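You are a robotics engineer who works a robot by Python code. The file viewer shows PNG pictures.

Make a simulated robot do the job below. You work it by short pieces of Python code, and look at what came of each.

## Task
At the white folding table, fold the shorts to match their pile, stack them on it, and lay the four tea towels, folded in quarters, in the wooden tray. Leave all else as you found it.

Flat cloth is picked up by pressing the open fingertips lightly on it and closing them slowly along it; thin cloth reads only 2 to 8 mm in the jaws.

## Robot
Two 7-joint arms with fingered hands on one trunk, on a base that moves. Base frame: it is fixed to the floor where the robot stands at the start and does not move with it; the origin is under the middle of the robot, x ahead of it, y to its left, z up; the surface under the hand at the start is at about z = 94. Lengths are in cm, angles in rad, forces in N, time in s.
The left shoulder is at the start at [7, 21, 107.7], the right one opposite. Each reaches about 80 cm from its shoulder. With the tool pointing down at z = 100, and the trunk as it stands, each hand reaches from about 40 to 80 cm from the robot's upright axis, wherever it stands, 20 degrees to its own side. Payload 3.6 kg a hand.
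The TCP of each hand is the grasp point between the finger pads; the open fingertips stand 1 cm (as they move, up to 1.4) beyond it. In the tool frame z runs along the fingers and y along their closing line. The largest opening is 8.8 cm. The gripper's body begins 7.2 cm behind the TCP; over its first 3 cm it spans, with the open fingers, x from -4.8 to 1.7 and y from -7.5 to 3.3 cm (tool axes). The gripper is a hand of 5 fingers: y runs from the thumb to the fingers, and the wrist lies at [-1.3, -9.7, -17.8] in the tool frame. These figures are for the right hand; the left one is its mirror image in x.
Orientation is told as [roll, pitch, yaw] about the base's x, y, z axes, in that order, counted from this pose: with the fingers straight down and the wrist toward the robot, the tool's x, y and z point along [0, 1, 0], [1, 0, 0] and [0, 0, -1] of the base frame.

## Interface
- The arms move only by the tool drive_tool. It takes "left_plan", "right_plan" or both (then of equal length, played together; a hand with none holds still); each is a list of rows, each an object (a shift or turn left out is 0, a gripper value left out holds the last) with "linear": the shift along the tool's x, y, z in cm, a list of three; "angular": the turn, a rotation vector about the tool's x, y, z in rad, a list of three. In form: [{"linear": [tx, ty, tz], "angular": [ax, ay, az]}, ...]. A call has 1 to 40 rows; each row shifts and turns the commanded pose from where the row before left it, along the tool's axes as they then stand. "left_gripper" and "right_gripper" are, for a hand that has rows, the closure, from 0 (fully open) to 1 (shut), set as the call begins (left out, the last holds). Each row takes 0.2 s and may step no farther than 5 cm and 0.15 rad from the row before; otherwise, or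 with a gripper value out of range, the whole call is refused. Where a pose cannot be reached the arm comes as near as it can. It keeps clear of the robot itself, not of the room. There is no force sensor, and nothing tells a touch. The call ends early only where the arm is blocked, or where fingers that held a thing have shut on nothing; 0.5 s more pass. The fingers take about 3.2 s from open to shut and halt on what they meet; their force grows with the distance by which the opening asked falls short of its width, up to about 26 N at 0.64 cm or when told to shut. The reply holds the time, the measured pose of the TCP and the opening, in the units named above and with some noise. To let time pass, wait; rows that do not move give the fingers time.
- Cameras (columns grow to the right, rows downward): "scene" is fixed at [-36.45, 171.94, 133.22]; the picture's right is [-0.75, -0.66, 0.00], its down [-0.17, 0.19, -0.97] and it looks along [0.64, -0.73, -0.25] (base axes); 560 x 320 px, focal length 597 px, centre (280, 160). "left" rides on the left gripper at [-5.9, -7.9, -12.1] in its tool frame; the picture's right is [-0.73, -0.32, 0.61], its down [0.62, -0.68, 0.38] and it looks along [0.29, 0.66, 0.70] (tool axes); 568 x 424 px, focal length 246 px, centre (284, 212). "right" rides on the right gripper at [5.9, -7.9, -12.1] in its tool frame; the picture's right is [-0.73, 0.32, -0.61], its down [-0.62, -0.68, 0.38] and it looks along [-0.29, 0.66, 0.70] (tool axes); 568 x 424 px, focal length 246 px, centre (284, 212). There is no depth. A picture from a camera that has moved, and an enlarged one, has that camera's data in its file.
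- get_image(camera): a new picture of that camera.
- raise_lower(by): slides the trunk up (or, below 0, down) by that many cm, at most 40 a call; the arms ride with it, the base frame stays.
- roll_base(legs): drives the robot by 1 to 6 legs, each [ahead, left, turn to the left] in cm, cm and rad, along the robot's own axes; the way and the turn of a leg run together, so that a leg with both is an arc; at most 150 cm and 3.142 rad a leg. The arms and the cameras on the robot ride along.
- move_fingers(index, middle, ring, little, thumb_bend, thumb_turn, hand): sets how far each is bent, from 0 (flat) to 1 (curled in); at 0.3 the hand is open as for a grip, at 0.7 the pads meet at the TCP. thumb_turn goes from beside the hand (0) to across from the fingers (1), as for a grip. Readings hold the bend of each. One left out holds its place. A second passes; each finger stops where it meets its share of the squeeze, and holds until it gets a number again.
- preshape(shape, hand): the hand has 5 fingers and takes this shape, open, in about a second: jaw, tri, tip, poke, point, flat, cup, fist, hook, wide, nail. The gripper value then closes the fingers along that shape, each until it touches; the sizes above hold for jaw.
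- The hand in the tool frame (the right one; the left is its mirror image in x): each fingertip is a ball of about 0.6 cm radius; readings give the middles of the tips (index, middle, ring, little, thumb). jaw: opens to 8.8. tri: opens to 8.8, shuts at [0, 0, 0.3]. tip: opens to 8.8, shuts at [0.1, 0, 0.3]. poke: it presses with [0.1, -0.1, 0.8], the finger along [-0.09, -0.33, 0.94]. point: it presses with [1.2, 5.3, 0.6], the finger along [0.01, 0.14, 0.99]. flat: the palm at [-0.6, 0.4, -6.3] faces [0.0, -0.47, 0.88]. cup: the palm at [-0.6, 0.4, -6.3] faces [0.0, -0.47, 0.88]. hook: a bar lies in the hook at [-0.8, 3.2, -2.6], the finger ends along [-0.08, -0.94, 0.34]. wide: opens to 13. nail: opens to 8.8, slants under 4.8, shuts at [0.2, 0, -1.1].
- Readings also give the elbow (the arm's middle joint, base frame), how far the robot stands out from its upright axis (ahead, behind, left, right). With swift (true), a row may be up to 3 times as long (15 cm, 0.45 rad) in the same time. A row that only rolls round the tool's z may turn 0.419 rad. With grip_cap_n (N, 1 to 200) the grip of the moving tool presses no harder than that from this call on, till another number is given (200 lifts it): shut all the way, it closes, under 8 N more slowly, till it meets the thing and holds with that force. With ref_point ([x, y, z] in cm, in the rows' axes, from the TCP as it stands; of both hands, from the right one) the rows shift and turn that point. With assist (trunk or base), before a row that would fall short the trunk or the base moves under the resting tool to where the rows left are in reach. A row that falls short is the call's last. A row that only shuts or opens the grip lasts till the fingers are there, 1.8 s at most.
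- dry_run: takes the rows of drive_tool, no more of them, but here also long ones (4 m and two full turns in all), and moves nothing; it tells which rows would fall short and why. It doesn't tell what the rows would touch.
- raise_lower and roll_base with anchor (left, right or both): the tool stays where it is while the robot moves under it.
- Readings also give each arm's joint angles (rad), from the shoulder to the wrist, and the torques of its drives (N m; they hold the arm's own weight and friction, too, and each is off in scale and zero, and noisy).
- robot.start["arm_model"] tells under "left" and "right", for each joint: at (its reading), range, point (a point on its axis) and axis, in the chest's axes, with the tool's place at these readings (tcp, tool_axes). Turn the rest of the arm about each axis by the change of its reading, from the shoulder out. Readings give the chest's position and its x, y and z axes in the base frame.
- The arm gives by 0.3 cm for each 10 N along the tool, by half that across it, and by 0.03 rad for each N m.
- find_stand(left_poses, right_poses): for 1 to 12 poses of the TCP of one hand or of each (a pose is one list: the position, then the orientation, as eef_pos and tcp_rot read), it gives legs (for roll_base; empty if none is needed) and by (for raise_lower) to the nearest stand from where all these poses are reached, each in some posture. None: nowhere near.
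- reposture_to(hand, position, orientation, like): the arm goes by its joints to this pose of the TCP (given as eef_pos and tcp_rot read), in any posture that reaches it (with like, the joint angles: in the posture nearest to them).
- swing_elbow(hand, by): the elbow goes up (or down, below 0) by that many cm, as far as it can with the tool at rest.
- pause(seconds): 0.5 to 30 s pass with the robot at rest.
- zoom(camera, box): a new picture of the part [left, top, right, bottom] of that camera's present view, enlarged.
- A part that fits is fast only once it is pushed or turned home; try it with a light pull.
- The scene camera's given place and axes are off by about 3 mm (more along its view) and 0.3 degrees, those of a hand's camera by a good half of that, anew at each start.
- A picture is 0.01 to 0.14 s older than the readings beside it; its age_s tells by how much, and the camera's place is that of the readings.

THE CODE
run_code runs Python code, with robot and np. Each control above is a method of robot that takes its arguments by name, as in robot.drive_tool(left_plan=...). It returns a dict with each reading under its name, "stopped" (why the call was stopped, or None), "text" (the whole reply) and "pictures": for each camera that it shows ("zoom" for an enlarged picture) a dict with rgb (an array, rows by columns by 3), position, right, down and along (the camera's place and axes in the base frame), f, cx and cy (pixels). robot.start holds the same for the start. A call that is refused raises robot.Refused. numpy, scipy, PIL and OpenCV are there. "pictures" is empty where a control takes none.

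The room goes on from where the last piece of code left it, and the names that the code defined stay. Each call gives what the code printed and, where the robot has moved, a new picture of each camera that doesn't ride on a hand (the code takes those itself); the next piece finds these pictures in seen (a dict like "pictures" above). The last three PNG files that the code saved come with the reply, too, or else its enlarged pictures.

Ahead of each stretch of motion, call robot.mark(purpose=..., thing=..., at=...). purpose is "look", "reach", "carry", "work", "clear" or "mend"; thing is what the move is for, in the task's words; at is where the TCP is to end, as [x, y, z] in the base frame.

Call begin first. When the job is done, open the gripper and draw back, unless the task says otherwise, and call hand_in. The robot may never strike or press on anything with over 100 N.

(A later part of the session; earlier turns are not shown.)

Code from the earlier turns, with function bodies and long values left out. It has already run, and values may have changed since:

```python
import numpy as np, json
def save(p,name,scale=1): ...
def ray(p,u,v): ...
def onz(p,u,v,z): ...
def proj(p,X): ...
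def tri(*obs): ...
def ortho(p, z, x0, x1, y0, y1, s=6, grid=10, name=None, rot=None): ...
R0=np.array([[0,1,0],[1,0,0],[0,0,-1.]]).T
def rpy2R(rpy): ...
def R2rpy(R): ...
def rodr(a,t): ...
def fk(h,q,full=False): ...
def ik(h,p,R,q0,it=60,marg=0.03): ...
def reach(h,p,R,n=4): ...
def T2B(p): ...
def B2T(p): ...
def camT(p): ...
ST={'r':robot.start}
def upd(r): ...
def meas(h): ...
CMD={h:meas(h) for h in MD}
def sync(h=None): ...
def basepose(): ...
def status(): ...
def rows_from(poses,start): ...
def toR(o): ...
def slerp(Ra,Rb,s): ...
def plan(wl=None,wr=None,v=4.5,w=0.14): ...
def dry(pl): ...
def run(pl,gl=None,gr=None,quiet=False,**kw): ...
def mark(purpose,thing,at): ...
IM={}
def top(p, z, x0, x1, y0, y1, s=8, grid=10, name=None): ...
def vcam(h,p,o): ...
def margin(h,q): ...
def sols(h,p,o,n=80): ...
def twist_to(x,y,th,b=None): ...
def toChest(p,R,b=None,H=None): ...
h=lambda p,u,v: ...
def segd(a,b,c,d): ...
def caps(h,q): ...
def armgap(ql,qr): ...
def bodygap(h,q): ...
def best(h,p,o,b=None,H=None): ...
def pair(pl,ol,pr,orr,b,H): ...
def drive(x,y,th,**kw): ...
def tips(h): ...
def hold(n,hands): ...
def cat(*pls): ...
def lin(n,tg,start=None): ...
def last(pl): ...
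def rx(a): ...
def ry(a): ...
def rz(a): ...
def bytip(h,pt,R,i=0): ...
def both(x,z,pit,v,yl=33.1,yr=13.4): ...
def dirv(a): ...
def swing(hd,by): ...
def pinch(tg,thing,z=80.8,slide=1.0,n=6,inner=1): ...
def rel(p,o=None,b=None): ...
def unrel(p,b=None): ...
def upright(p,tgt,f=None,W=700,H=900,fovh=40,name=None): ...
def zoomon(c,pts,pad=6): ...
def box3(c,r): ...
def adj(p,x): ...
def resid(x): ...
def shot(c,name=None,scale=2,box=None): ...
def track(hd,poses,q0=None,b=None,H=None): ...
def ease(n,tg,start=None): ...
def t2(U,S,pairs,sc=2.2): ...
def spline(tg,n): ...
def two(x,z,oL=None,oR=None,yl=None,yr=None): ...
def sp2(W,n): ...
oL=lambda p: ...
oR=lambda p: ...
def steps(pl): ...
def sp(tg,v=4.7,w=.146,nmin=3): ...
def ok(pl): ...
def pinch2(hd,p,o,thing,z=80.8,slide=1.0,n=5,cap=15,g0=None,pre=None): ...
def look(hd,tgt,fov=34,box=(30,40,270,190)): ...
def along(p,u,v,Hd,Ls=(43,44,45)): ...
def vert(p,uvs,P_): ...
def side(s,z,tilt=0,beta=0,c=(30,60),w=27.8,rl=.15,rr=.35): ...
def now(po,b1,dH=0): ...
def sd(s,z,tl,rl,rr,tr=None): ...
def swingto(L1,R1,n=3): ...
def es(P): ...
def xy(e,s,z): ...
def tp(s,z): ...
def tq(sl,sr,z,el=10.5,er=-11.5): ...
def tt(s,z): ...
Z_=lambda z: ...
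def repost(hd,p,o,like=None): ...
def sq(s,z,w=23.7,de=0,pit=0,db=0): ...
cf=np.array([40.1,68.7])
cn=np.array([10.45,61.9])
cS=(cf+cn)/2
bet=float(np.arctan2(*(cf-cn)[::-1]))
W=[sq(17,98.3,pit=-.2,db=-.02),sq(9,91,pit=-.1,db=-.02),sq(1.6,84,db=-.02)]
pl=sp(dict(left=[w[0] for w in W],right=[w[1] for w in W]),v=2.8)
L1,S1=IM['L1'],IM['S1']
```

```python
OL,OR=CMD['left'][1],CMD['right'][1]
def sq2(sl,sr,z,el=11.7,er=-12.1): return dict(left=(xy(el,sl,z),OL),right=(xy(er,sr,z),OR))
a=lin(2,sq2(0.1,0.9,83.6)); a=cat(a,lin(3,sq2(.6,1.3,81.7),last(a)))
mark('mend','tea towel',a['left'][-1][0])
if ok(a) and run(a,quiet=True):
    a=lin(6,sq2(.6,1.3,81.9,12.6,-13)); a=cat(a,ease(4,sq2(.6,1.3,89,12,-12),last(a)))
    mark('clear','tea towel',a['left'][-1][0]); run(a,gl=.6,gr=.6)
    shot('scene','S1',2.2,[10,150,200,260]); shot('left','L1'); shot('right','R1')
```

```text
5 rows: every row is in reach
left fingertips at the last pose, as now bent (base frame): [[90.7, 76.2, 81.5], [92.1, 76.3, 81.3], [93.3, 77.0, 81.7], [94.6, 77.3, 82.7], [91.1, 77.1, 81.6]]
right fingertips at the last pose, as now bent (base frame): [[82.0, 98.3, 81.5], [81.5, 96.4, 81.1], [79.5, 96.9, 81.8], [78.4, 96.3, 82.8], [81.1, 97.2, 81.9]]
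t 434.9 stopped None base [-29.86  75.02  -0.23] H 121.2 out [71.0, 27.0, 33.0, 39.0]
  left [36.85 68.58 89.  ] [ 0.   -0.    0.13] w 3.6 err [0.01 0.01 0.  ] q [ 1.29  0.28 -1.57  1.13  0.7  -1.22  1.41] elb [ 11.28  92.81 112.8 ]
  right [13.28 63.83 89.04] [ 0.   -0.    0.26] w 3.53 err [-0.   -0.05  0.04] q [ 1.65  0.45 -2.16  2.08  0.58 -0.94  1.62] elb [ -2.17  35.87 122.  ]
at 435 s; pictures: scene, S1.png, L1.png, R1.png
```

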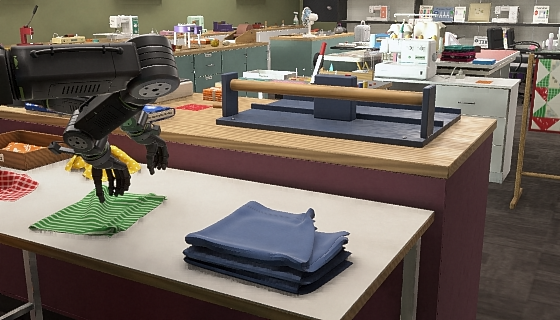

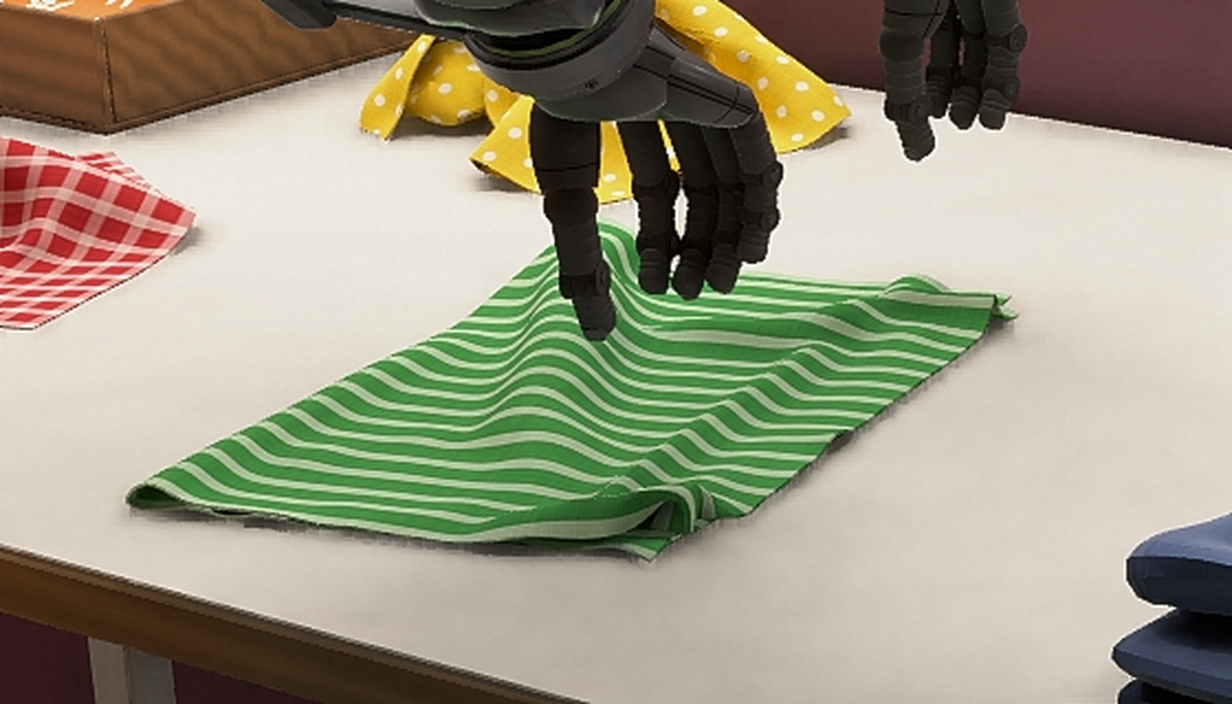

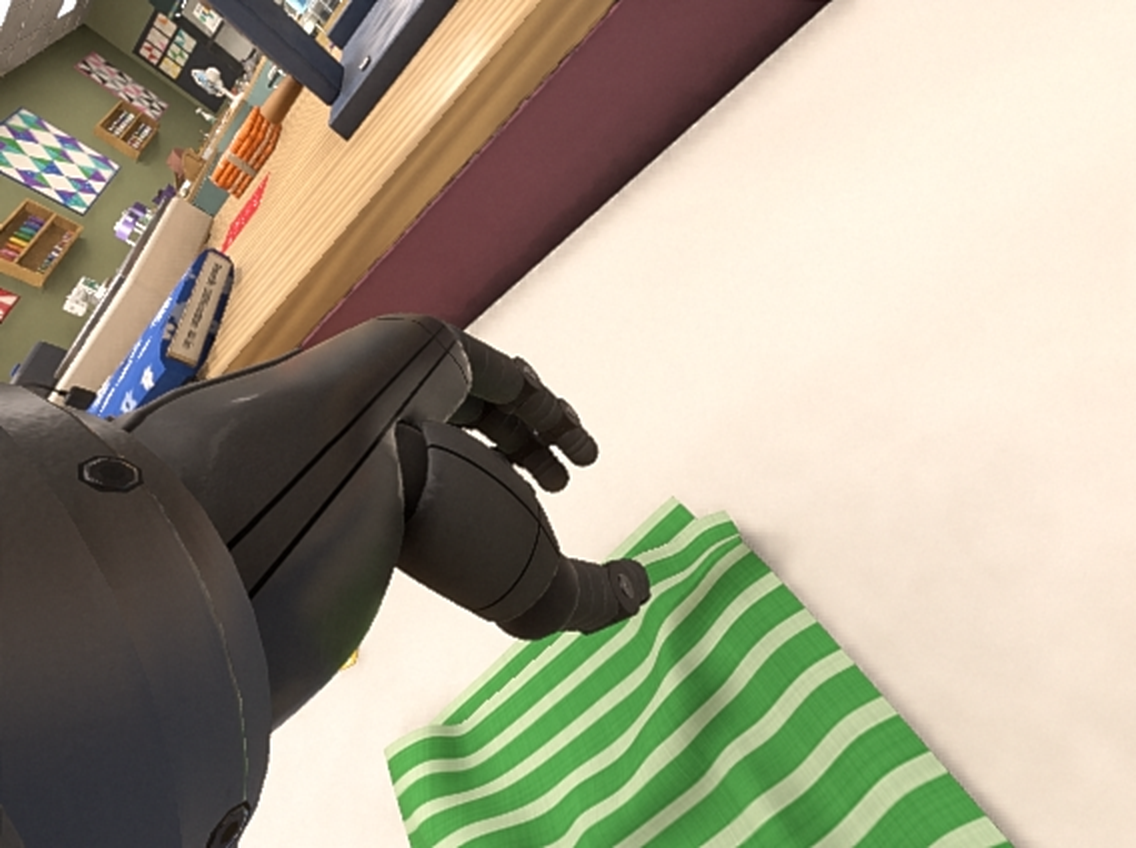

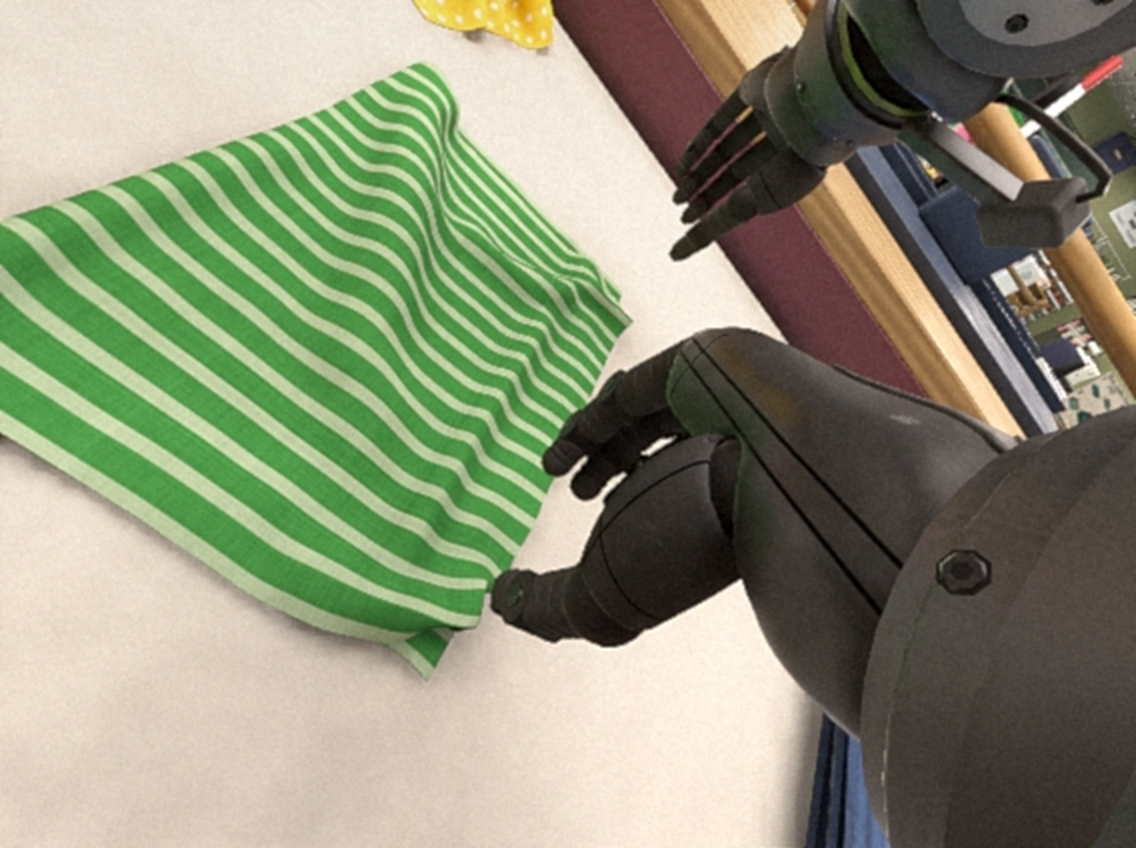

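```python
def hp(x,y,z,b=0,w=17.8,pit=0,yi=.0,ro=0.):
    ey=dirv(b+np.pi/2); m=np.array([x,y,z],float)
    return (m+ey*w/2,rz(b-yi)@ry(pit)@rx(-ro)@R0),(m-ey*w/2,rz(b+yi)@ry(pit)@rx(ro)@R0)
def ev(poses,b_,H_):
    ms=[];gs=[];el=[]
    for L_,R_ in poses:
        ql,ml=best('left',*L_,b_,H_); qr,mr=best('right',*R_,b_,H_); ms+=[round(float(ml),2),round(float(mr),2)]
        gs.append(round(float(armgap(ql,qr)),1) if ql is not None and qr is not None else -1)
    return min(ms),H_,b_,ms,gs
mM=xy(-.35,11.1,0); print(mM)
for b_ in [(-29.9,75,-.23),(-30,70,0),(-28,70,.15),(-28,76,.05)]:
    print(ev([hp(mM[0],mM[1],81,bet,yi=.05),hp(mM[0],mM[1],100,bet,pit=-.2,yi=.05)],b_,121))
res=[]
for H_ in (112,121):
  for b_ in [(-10,120,.1),(-9,118,.25),(-8,121,0),(-22,128,0),(-12,122,.15),(-20,124,.15)]:
    res.append(ev([hp(58,141.8,98,pit=-.45,yi=.05),hp(44.5,141.8,83.5,pit=-.2,yi=.05)],b_,H_))
for x in sorted(res,reverse=True): print(x)
```

```text
[22.45 76.04  0.  ]
(0.07, 121, (-29.9, 75, -0.23), [0.16, 0.61, 0.07, 0.56], [8.9, 9.1])
(0.04, 121, (-30, 70, 0), [0.29, 0.54, 0.04, 0.39], [8.9, 9.1])
(0.05, 121, (-28, 70, 0.15), [0.29, 0.48, 0.05, 0.27], [8.9, 9.1])
(0.07, 121, (-28, 76, 0.05), [0.18, 0.55, 0.07, 0.36], [8.9, 9.1])
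(0.37, 112, (-20, 124, 0.15), [0.44, 0.42, 0.65, 0.37], [9.2, 9.1])
(0.28, 121, (-20, 124, 0.15), [0.28, 0.33, 0.81, 0.46], [9.2, 9.1])
(0.2, 121, (-12, 122, 0.15), [0.86, 0.37, 0.81, 0.2], [9.2, 9.1])
(0.18, 121, (-8, 121, 0), [0.85, 0.31, 0.66, 0.18], [9.2, 9.1])
(0.18, 121, (-10, 120, 0.1), [0.88, 0.34, 0.82, 0.18], [9.2, 9.1])
(0.13, 112, (-12, 122, 0.15), [0.71, 0.34, 0.67, 0.13], [9.2, 9.1])
(0.12, 112, (-8, 121, 0), [0.71, 0.31, 0.49, 0.12], [9.2, 9.1])
(0.11, 121, (-9, 118, 0.25), [0.88, 0.21, 0.82, 0.11], [9.2, 9.1])
(0.11, 112, (-10, 120, 0.1), [0.72, 0.31, 0.65, 0.11], [9.2, 9.1])
(0.08, 112, (-9, 118, 0.25), [0.74, 0.19, 0.67, 0.08], [9.2, 9.1])
(-1.0, 121, (-22, 128, 0), [0.5, -1.0, 0.77, 0.38], [-1, 9.1])
(-1.0, 112, (-22, 128, 0), [0.62, -1.0, 0.64, 0.45], [-1, 9.1])
at 435 s; pictures: none, as the robot has not moved
```

```python
L_,R_=hp(mM[0],mM[1],82.6,bet,yi=.04)
a=sp(dict(left=[([30,80,88],None),L_],right=[([17,65,88],None),R_]),v=4,nmin=7)
L2_,R2_=hp(mM[0],mM[1],80.8,bet,yi=.04)
a=cat(a,lin(3,dict(left=L2_,right=R2_),last(a)))
if ok(a):
    mark('reach','tea towel',R2_[0]); run(a,gl=.38,gr=.38)
    print([es(t) for t in tips('left')],[es(t) for t in tips('right')],tips('left')[:,2],tips('right')[:,2])
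    shot('scene','S1',2.2,[10,150,200,260]); shot('left','L1'); shot('right','R1')
```

```text
12 rows: every row is in reach
left fingertips at the last pose, as now bent (base frame): [[104.1, 92.8, 80.5], [105.4, 93.3, 80.5], [106.7, 93.9, 80.8], [108.0, 94.3, 81.8], [102.7, 97.4, 80.6]]
right fingertips at the last pose, as now bent (base frame): [[89.0, 85.7, 80.5], [87.7, 85.1, 80.5], [86.5, 84.4, 80.8], [85.4, 83.6, 81.8], [86.3, 89.7, 80.5]]
t 437.8 stopped None base [-29.86  75.02  -0.23] H 121.13 out [61.0, 27.0, 49.0, 32.0]
  left [20.42 84.82 81.06] [ 0.   -0.    0.19] w 5.28 err [-0.04  0.1   0.26] q [ 1.06  0.87 -1.73  1.98  0.36 -1.35  1.84] elb [  5.   110.64 110.  ]
  right [24.49 67.4  81.1 ] [-0.   -0.    0.26] w 5.46 err [0.05 0.03 0.3 ] q [ 1.38  0.19 -2.04  1.4   0.71 -0.7   1.29] elb [  0.56  43.26 113.9 ]
[array([ 2.9 , 19.51]), array([ 2.98, 20.95]), array([ 3.11, 22.34]), array([ 3.26, 23.54]), array([-3.78, 20.33])] [array([3.03, 2.87]), array([3.02, 1.42]), array([3.17, 0.09]), array([ 3.37, -1.23]), array([-3.69,  2.15])] [80.83 80.79 81.13 82.1  80.86] [80.77 80.85 81.11 82.22 80.73]
at 438 s; pictures: scene, S1.png, L1.png, R1.png
```

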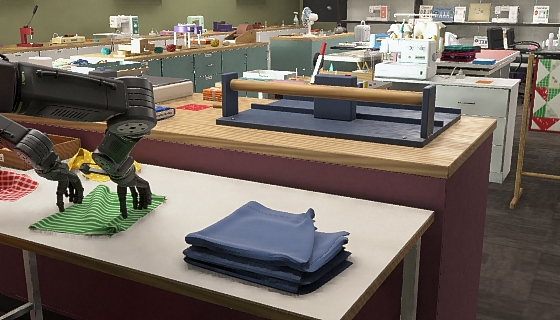

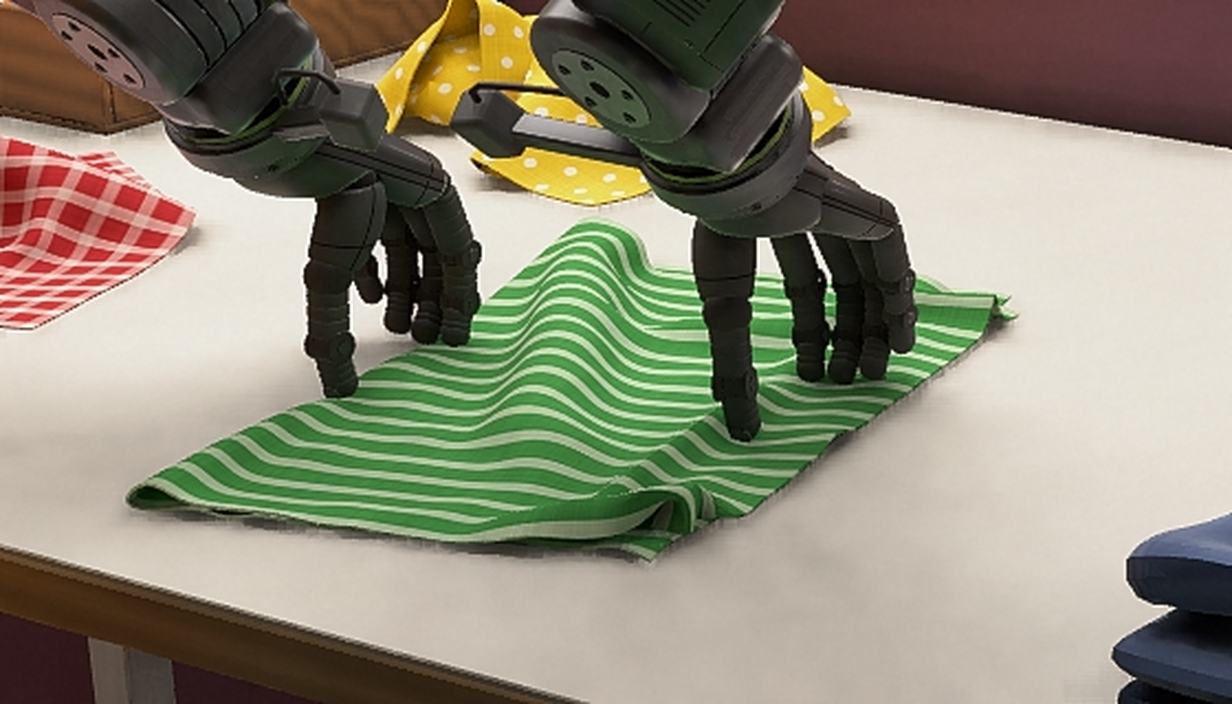

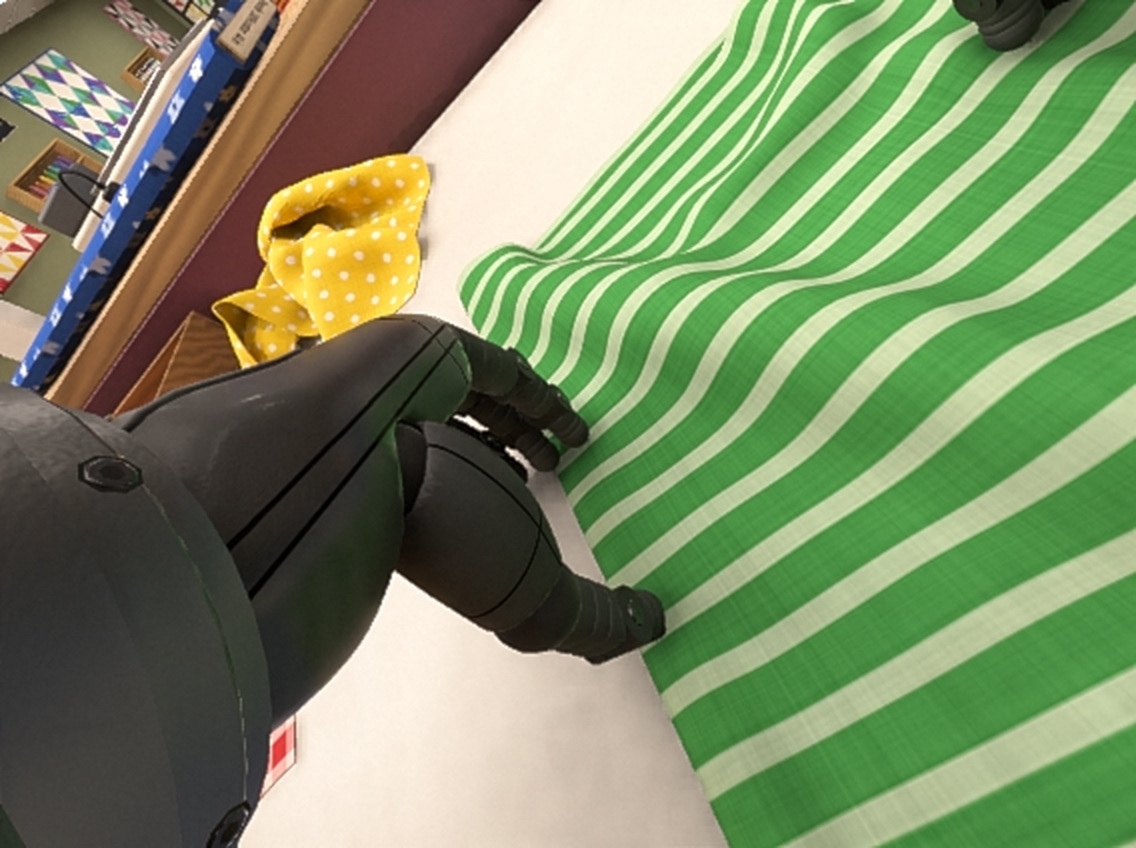

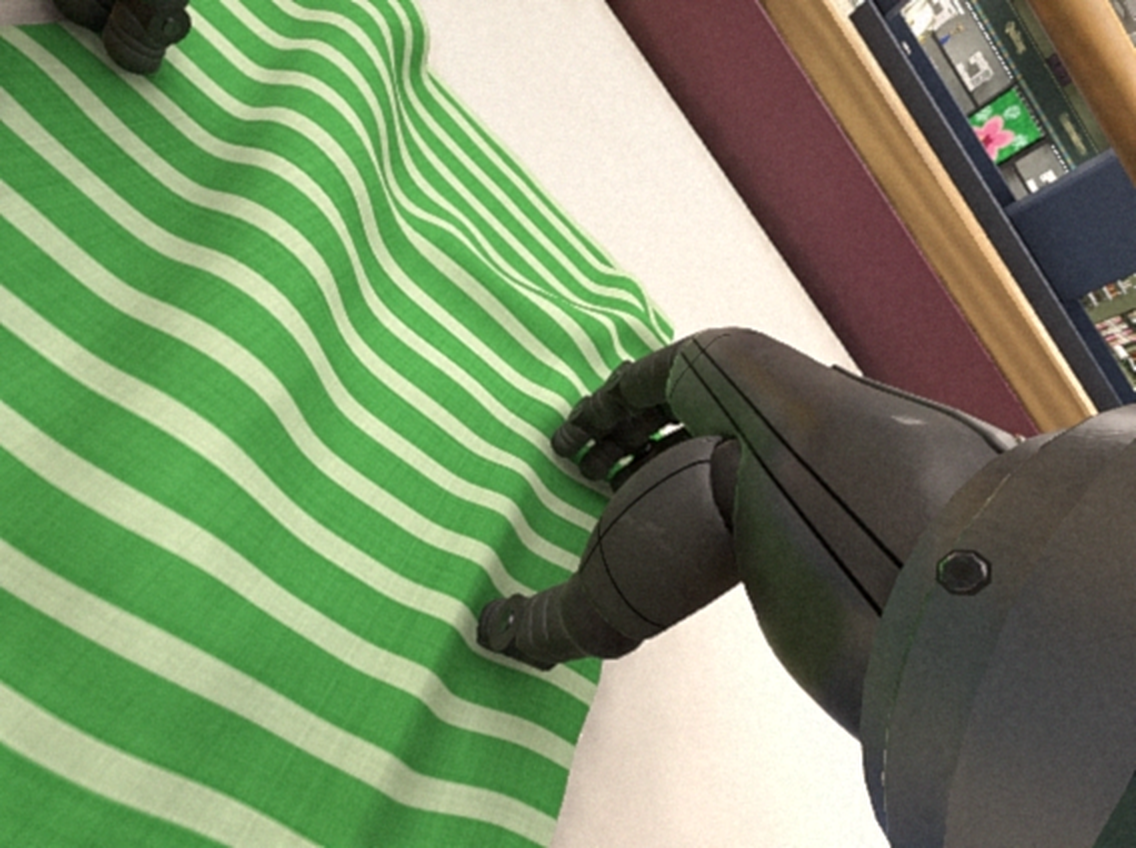

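```python
pL=CMD['left'][0]; dy=-.9*dirv(bet+np.pi/2)
a=dict(left=[(pL+[0,0,.9]+dy*.2,CMD['left'][1]),(pL+[0,0,.9]+dy,CMD['left'][1]),(pL+dy+[0,0,.3],CMD['left'][1]),(pL+dy,CMD['left'][1])])
mark('reach','tea towel',pL+dy)
if run(a,quiet=True):
    mark('work','tea towel',CMD['right'][0]); run(hold(12,['left','right']),gl=1,gr=1,grip_cap_n=200)
    print(ST['r']['left_fingertips'],ST['r']['right_fingertips'])
    mark('carry','tea towel',CMD['right'][0]+[0,0,6]); run(ease(5,{k:(CMD[k][0]+[0,0,6],None) for k in ('left','right')}))
    shot('scene','S1',2.2,[20,150,200,260]); shot('left','L1'); shot('right','R1')
```

```text
t 444.4 stopped None base [-29.86  75.02  -0.23] H 121.11 out [59.0, 27.0, 49.0, 32.0]
  left [20.64 83.93 81.17] [ 0.   -0.    0.18] w 0.35 err [-0.02  0.1   0.37] q [ 1.06  0.84 -1.71  1.97  0.36 -1.36  1.83] elb [  5.29 110.07 109.7 ]
  right [24.44 67.38 81.2 ] [-0.    0.    0.27] w 0.1 err [-0.01  0.01  0.4 ] q [ 1.38  0.19 -2.04  1.4   0.72 -0.7   1.29] elb [  0.56  43.26 114.  ]
[[-0.47, 0.89, 0.41], [0.8, 0.7, 0.27], [2.3, 0.1, -0.02], [3.57, 0.17, -1.0], [-0.17, -0.11, -0.14]] [[0.41, 0.52, 0.29], [-0.8, 0.32, 0.39], [-2.26, 0.01, 0.08], [-3.46, 0.05, -0.99], [-0.01, -0.79, 0.14]]
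t 446.9 stopped None base [-29.86  75.02  -0.23] H 121.12 out [59.0, 27.0, 50.0, 33.0]
  left [20.69 83.84 86.84] [ 0.   -0.    0.18] w 0.28 err [0.03 0.   0.04] q [ 1.28  0.88 -1.81  2.1   0.51 -1.42  1.86] elb [  6.63 110.6  114.3 ]
  right [24.46 67.26 86.81] [-0.    0.    0.27] w 0.0 err [ 0.02 -0.11  0.01] q [ 1.5   0.24 -2.01  1.53  0.82 -0.78  1.25] elb [  0.71  41.59 117.7 ]
at 447 s; pictures: scene, S1.png, L1.png, R1.png
```

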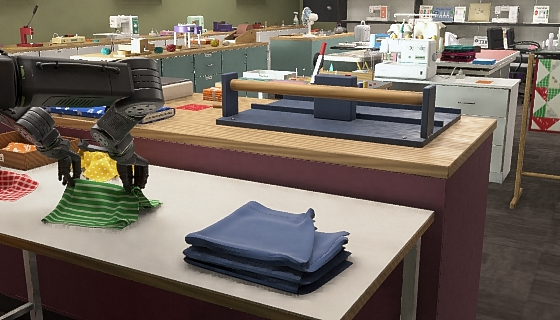

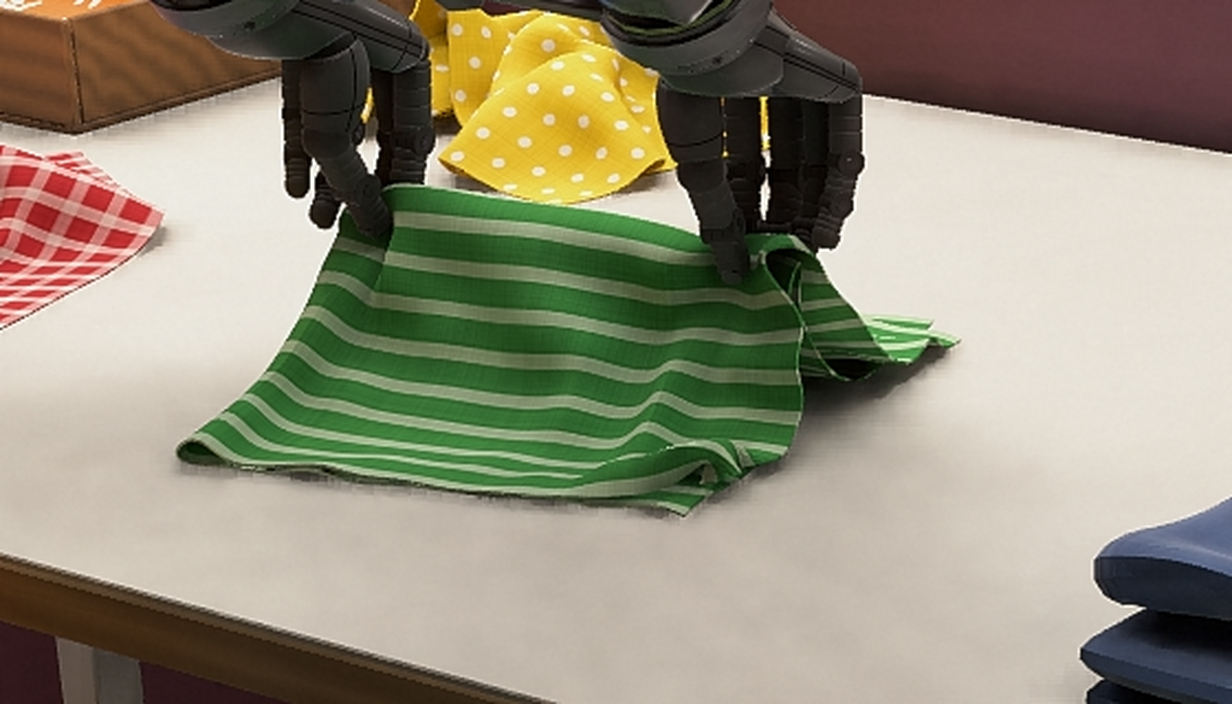

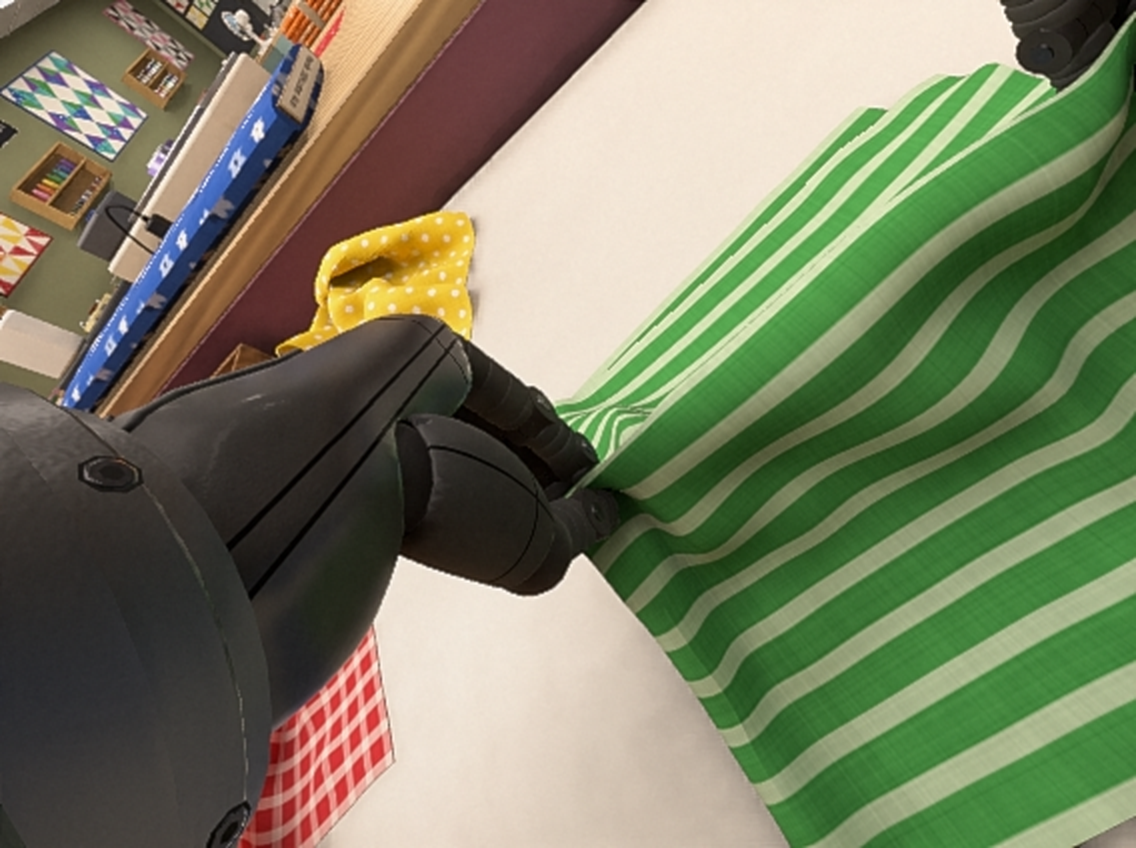

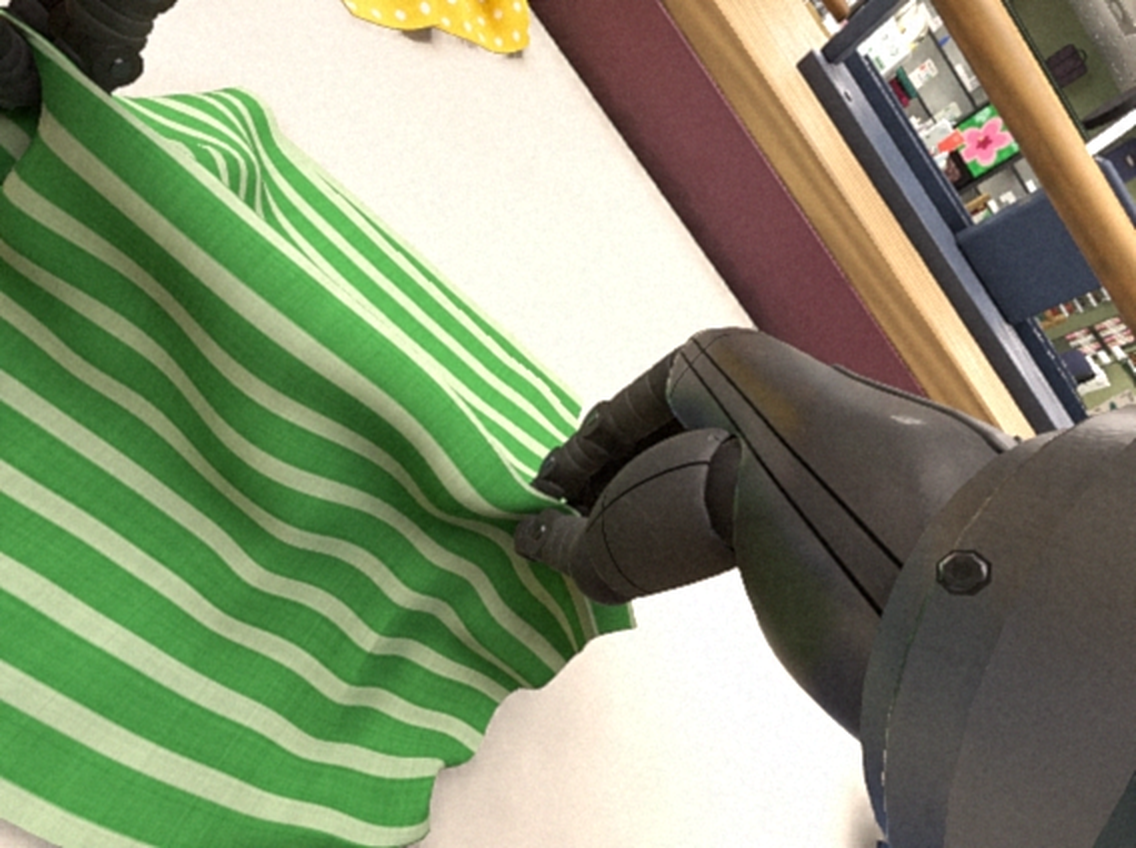

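```python
wG=float(np.linalg.norm((CMD['left'][0]-CMD['right'][0])[:2])); print(wG)
b0=basepose(); m=rel([59,0,106])
W=[hp(23.5,73.5,96,.12,wG,pit=-.1,yi=.04),hp(m[0],m[1],106,b0[2]-.1,wG+.2,pit=-.35,yi=.04)]
pl=sp(dict(left=[w[0] for w in W],right=[w[1] for w in W]),v=3.5)
if ok(pl):
    mark('carry','tea towel',[58,133,100])
    if run(pl):
        shot('scene','S1',2.2,[60,70,240,200])
        drive(-19,122,.1)
        shot('left','L1'); shot('right','R1')
```

```text
16.900000000000002
13 rows: every row is in reach
left fingertips at the last pose, as now bent (base frame): [[90.4, 81.5, 106.0], [91.6, 81.6, 106.0], [93.3, 82.1, 106.0], [94.7, 82.1, 107.0], [90.8, 82.6, 106.1]]
right fingertips at the last pose, as now bent (base frame): [[74.5, 83.6, 105.9], [73.3, 83.9, 105.7], [71.8, 84.5, 105.9], [70.6, 84.9, 107.0], [74.2, 84.8, 105.7]]
t 450.8 stopped None base [-29.86  75.02  -0.23] H 121.12 out [63.0, 27.0, 44.0, 42.0]
  left [ 30.3   69.76 106.02] [ 0.   -0.35 -0.37] w 0.28 err [-0.07 -0.    0.02] q [ 1.86  0.63 -1.98  1.93  0.64 -1.01  1.57] elb [ 10.09 103.91 127.7 ]
  right [ 24.87  53.55 106.07] [-0.   -0.35 -0.29] w 0.0 err [ 0.02 -0.02  0.07] q [ 1.86  0.58 -1.96  1.99  0.65 -1.28  1.74] elb [ -5.25  32.96 127.9 ]
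t 454.5 stopped None base [-19.08 120.84   0.1 ] H 121.12 out [63.0, 27.0, 44.0, 42.0]
  left [ 39.72 134.79 105.99] [ 0.   -0.35 -0.05] w 0.28 err [0. 0. 0.] q [ 1.86  0.63 -1.98  1.93  0.64 -1.01  1.57] elb [  9.81 160.76 127.6 ]
  right [ 39.7  117.72 106.06] [-0.   -0.35  0.03] w 0.0 err [0. 0. 0.] q [ 1.86  0.58 -1.96  1.99  0.65 -1.28  1.74] elb [ 17.52  88.6  127.9 ]
at 454 s; pictures: scene, S1.png, L1.png, R1.png
```

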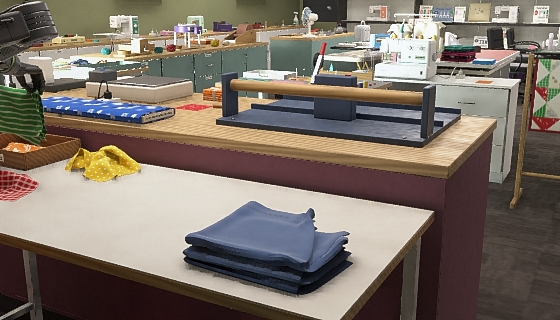

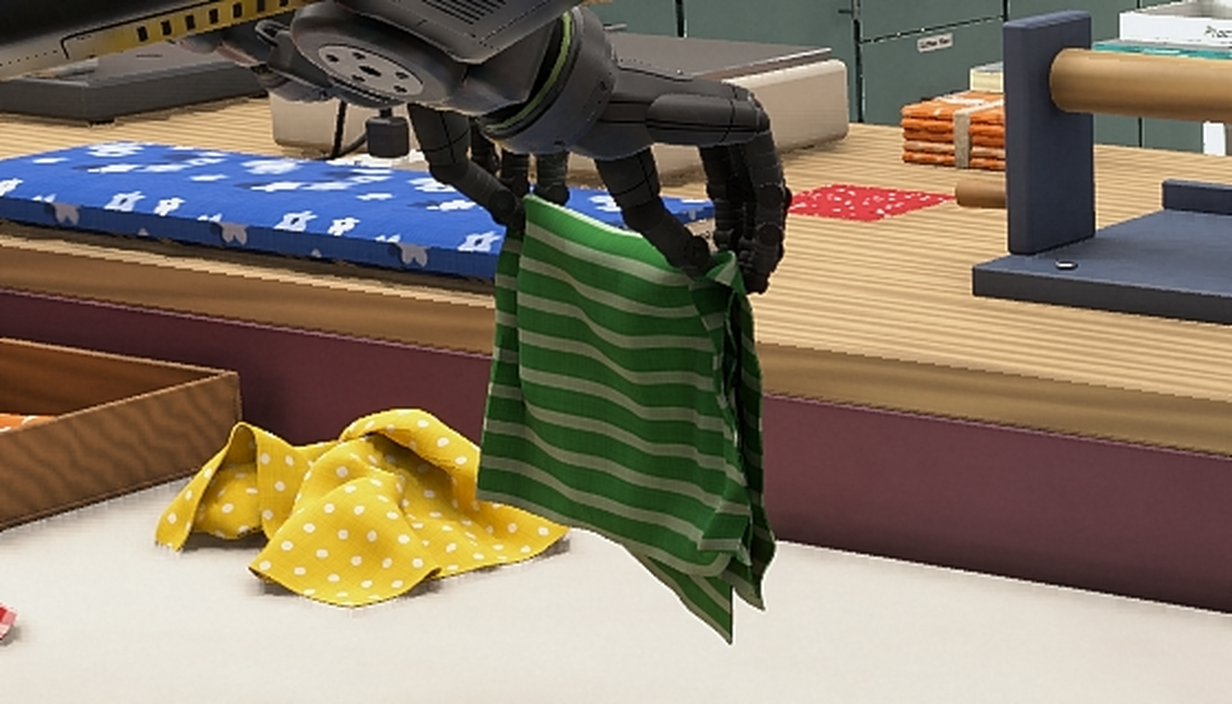

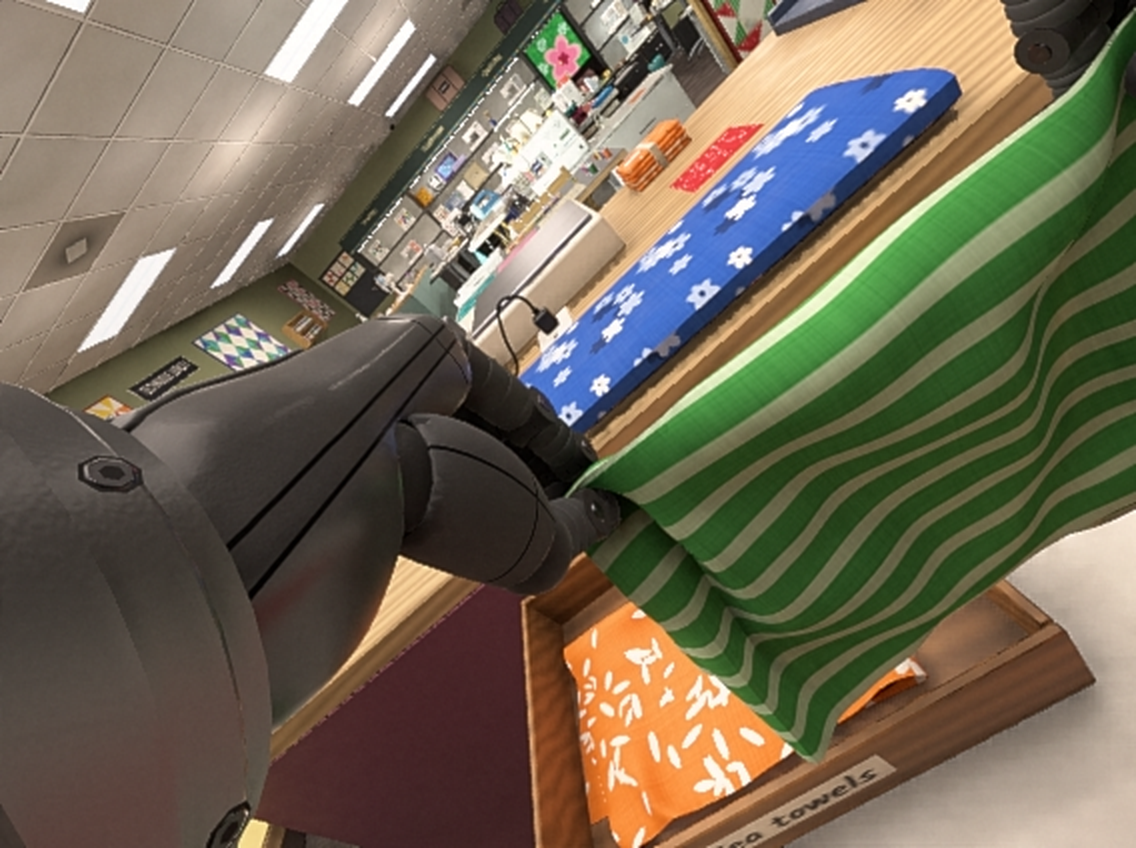

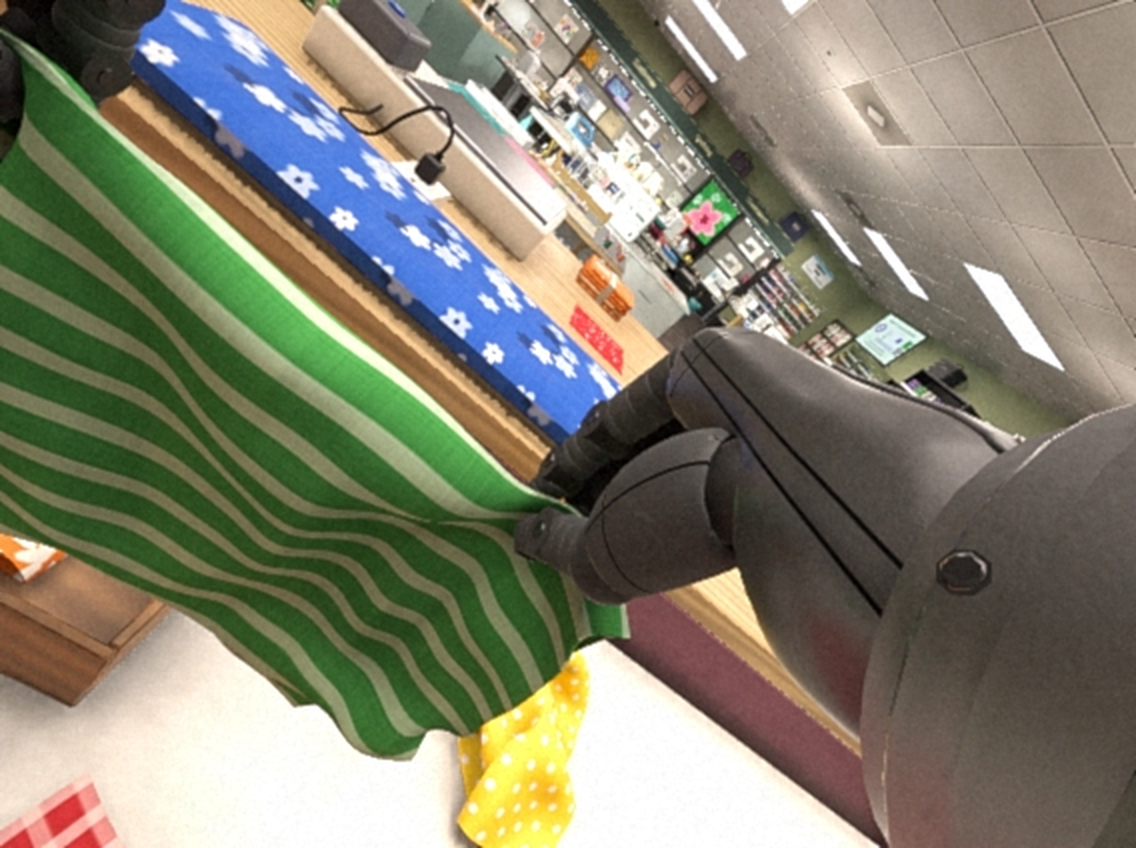

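```python
S_old=IM['S1']
p=shot('scene','S2',2.2,[0,75,110,150])
shot('right','ZR',2,box=[130,230,340,400])
```

```text
at 454 s; pictures: S2.png, ZR.png
```

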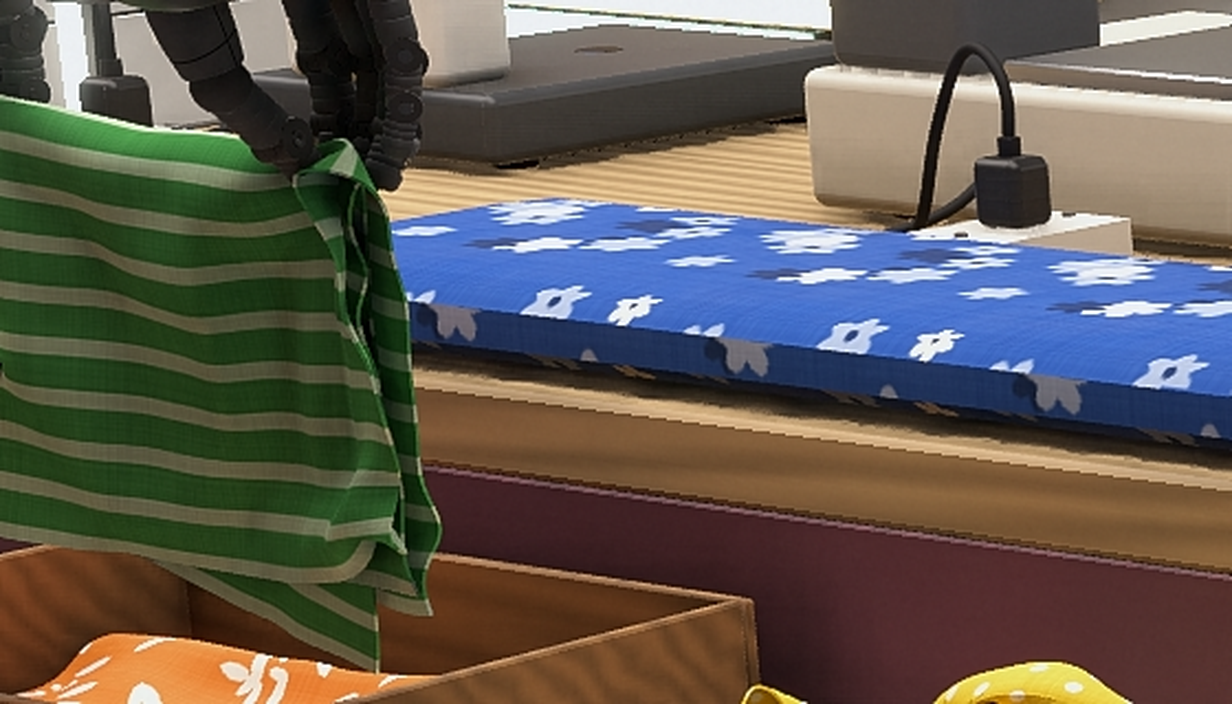

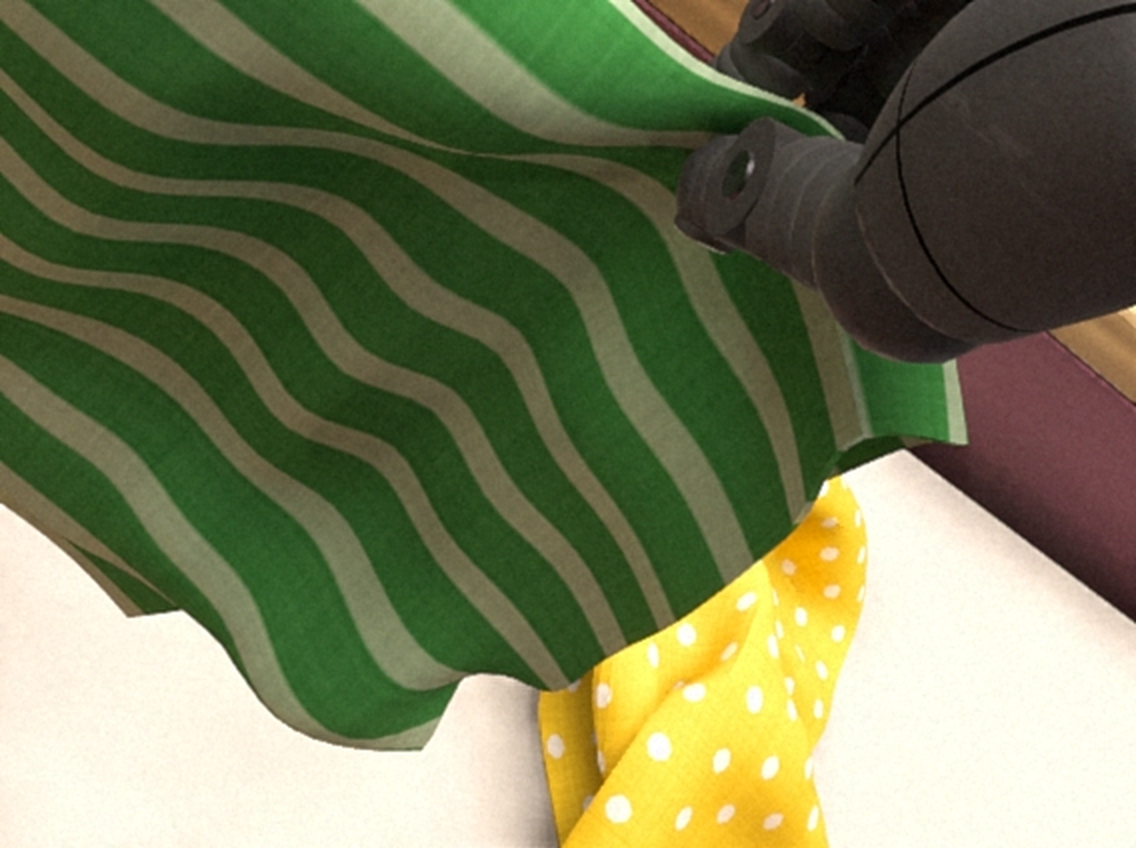

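```python
status()
```

```text
t 454.5 stopped None base [-19.08 120.84   0.1 ] H 121.12 out [63.0, 27.0, 44.0, 42.0]
  left [ 39.72 134.79 105.99] [ 0.   -0.35 -0.05] w 0.28 err [0. 0. 0.] q [ 1.86  0.63 -1.98  1.93  0.64 -1.01  1.57] elb [  9.81 160.76 127.6 ]
  right [ 39.7  117.72 106.06] [-0.   -0.35  0.03] w 0.0 err [0. 0. 0.] q [ 1.86  0.58 -1.96  1.99  0.65 -1.28  1.74] elb [ 17.52  88.6  127.9 ]
at 454 s; pictures: none, as the robot has not moved
```

```python
s=shot('scene','S1',2.2)
a=shot('left','L1',1.6); b=shot('right','R1',1.6)
print(wG)
w=wG+.2
poses=[hp(58,142.3,99,0,w,-.45,.04),hp(57.5,142.3,95.5,0,w,-.45,.04),hp(50,142.3,88,0,w,-.3,.04),hp(44.5,142.3,83.5,0,w,-.2,.04)]
for H in (121.1,117,113): print(ev(poses,basepose(),H))
```

```text
16.900000000000002
(-1.0, 121.1, array([-19.08, 120.84,   0.1 ]), [0.52, -1.0, 0.49, -1.0, 0.84, 0.24, 0.84, 0.33], [-1, -1, 8.4, 8.3])
(-1.0, 117, array([-19.08, 120.84,   0.1 ]), [0.59, -1.0, 0.59, -1.0, 0.83, 0.3, 0.77, 0.36], [-1, -1, 8.4, 8.3])
(-1.0, 113, array([-19.08, 120.84,   0.1 ]), [0.62, -1.0, 0.64, -0.05, 0.76, 0.33, 0.7, 0.36], [-1, 8.5, 8.4, 8.3])
at 454 s; pictures: S1.png, L1.png, R1.png
```

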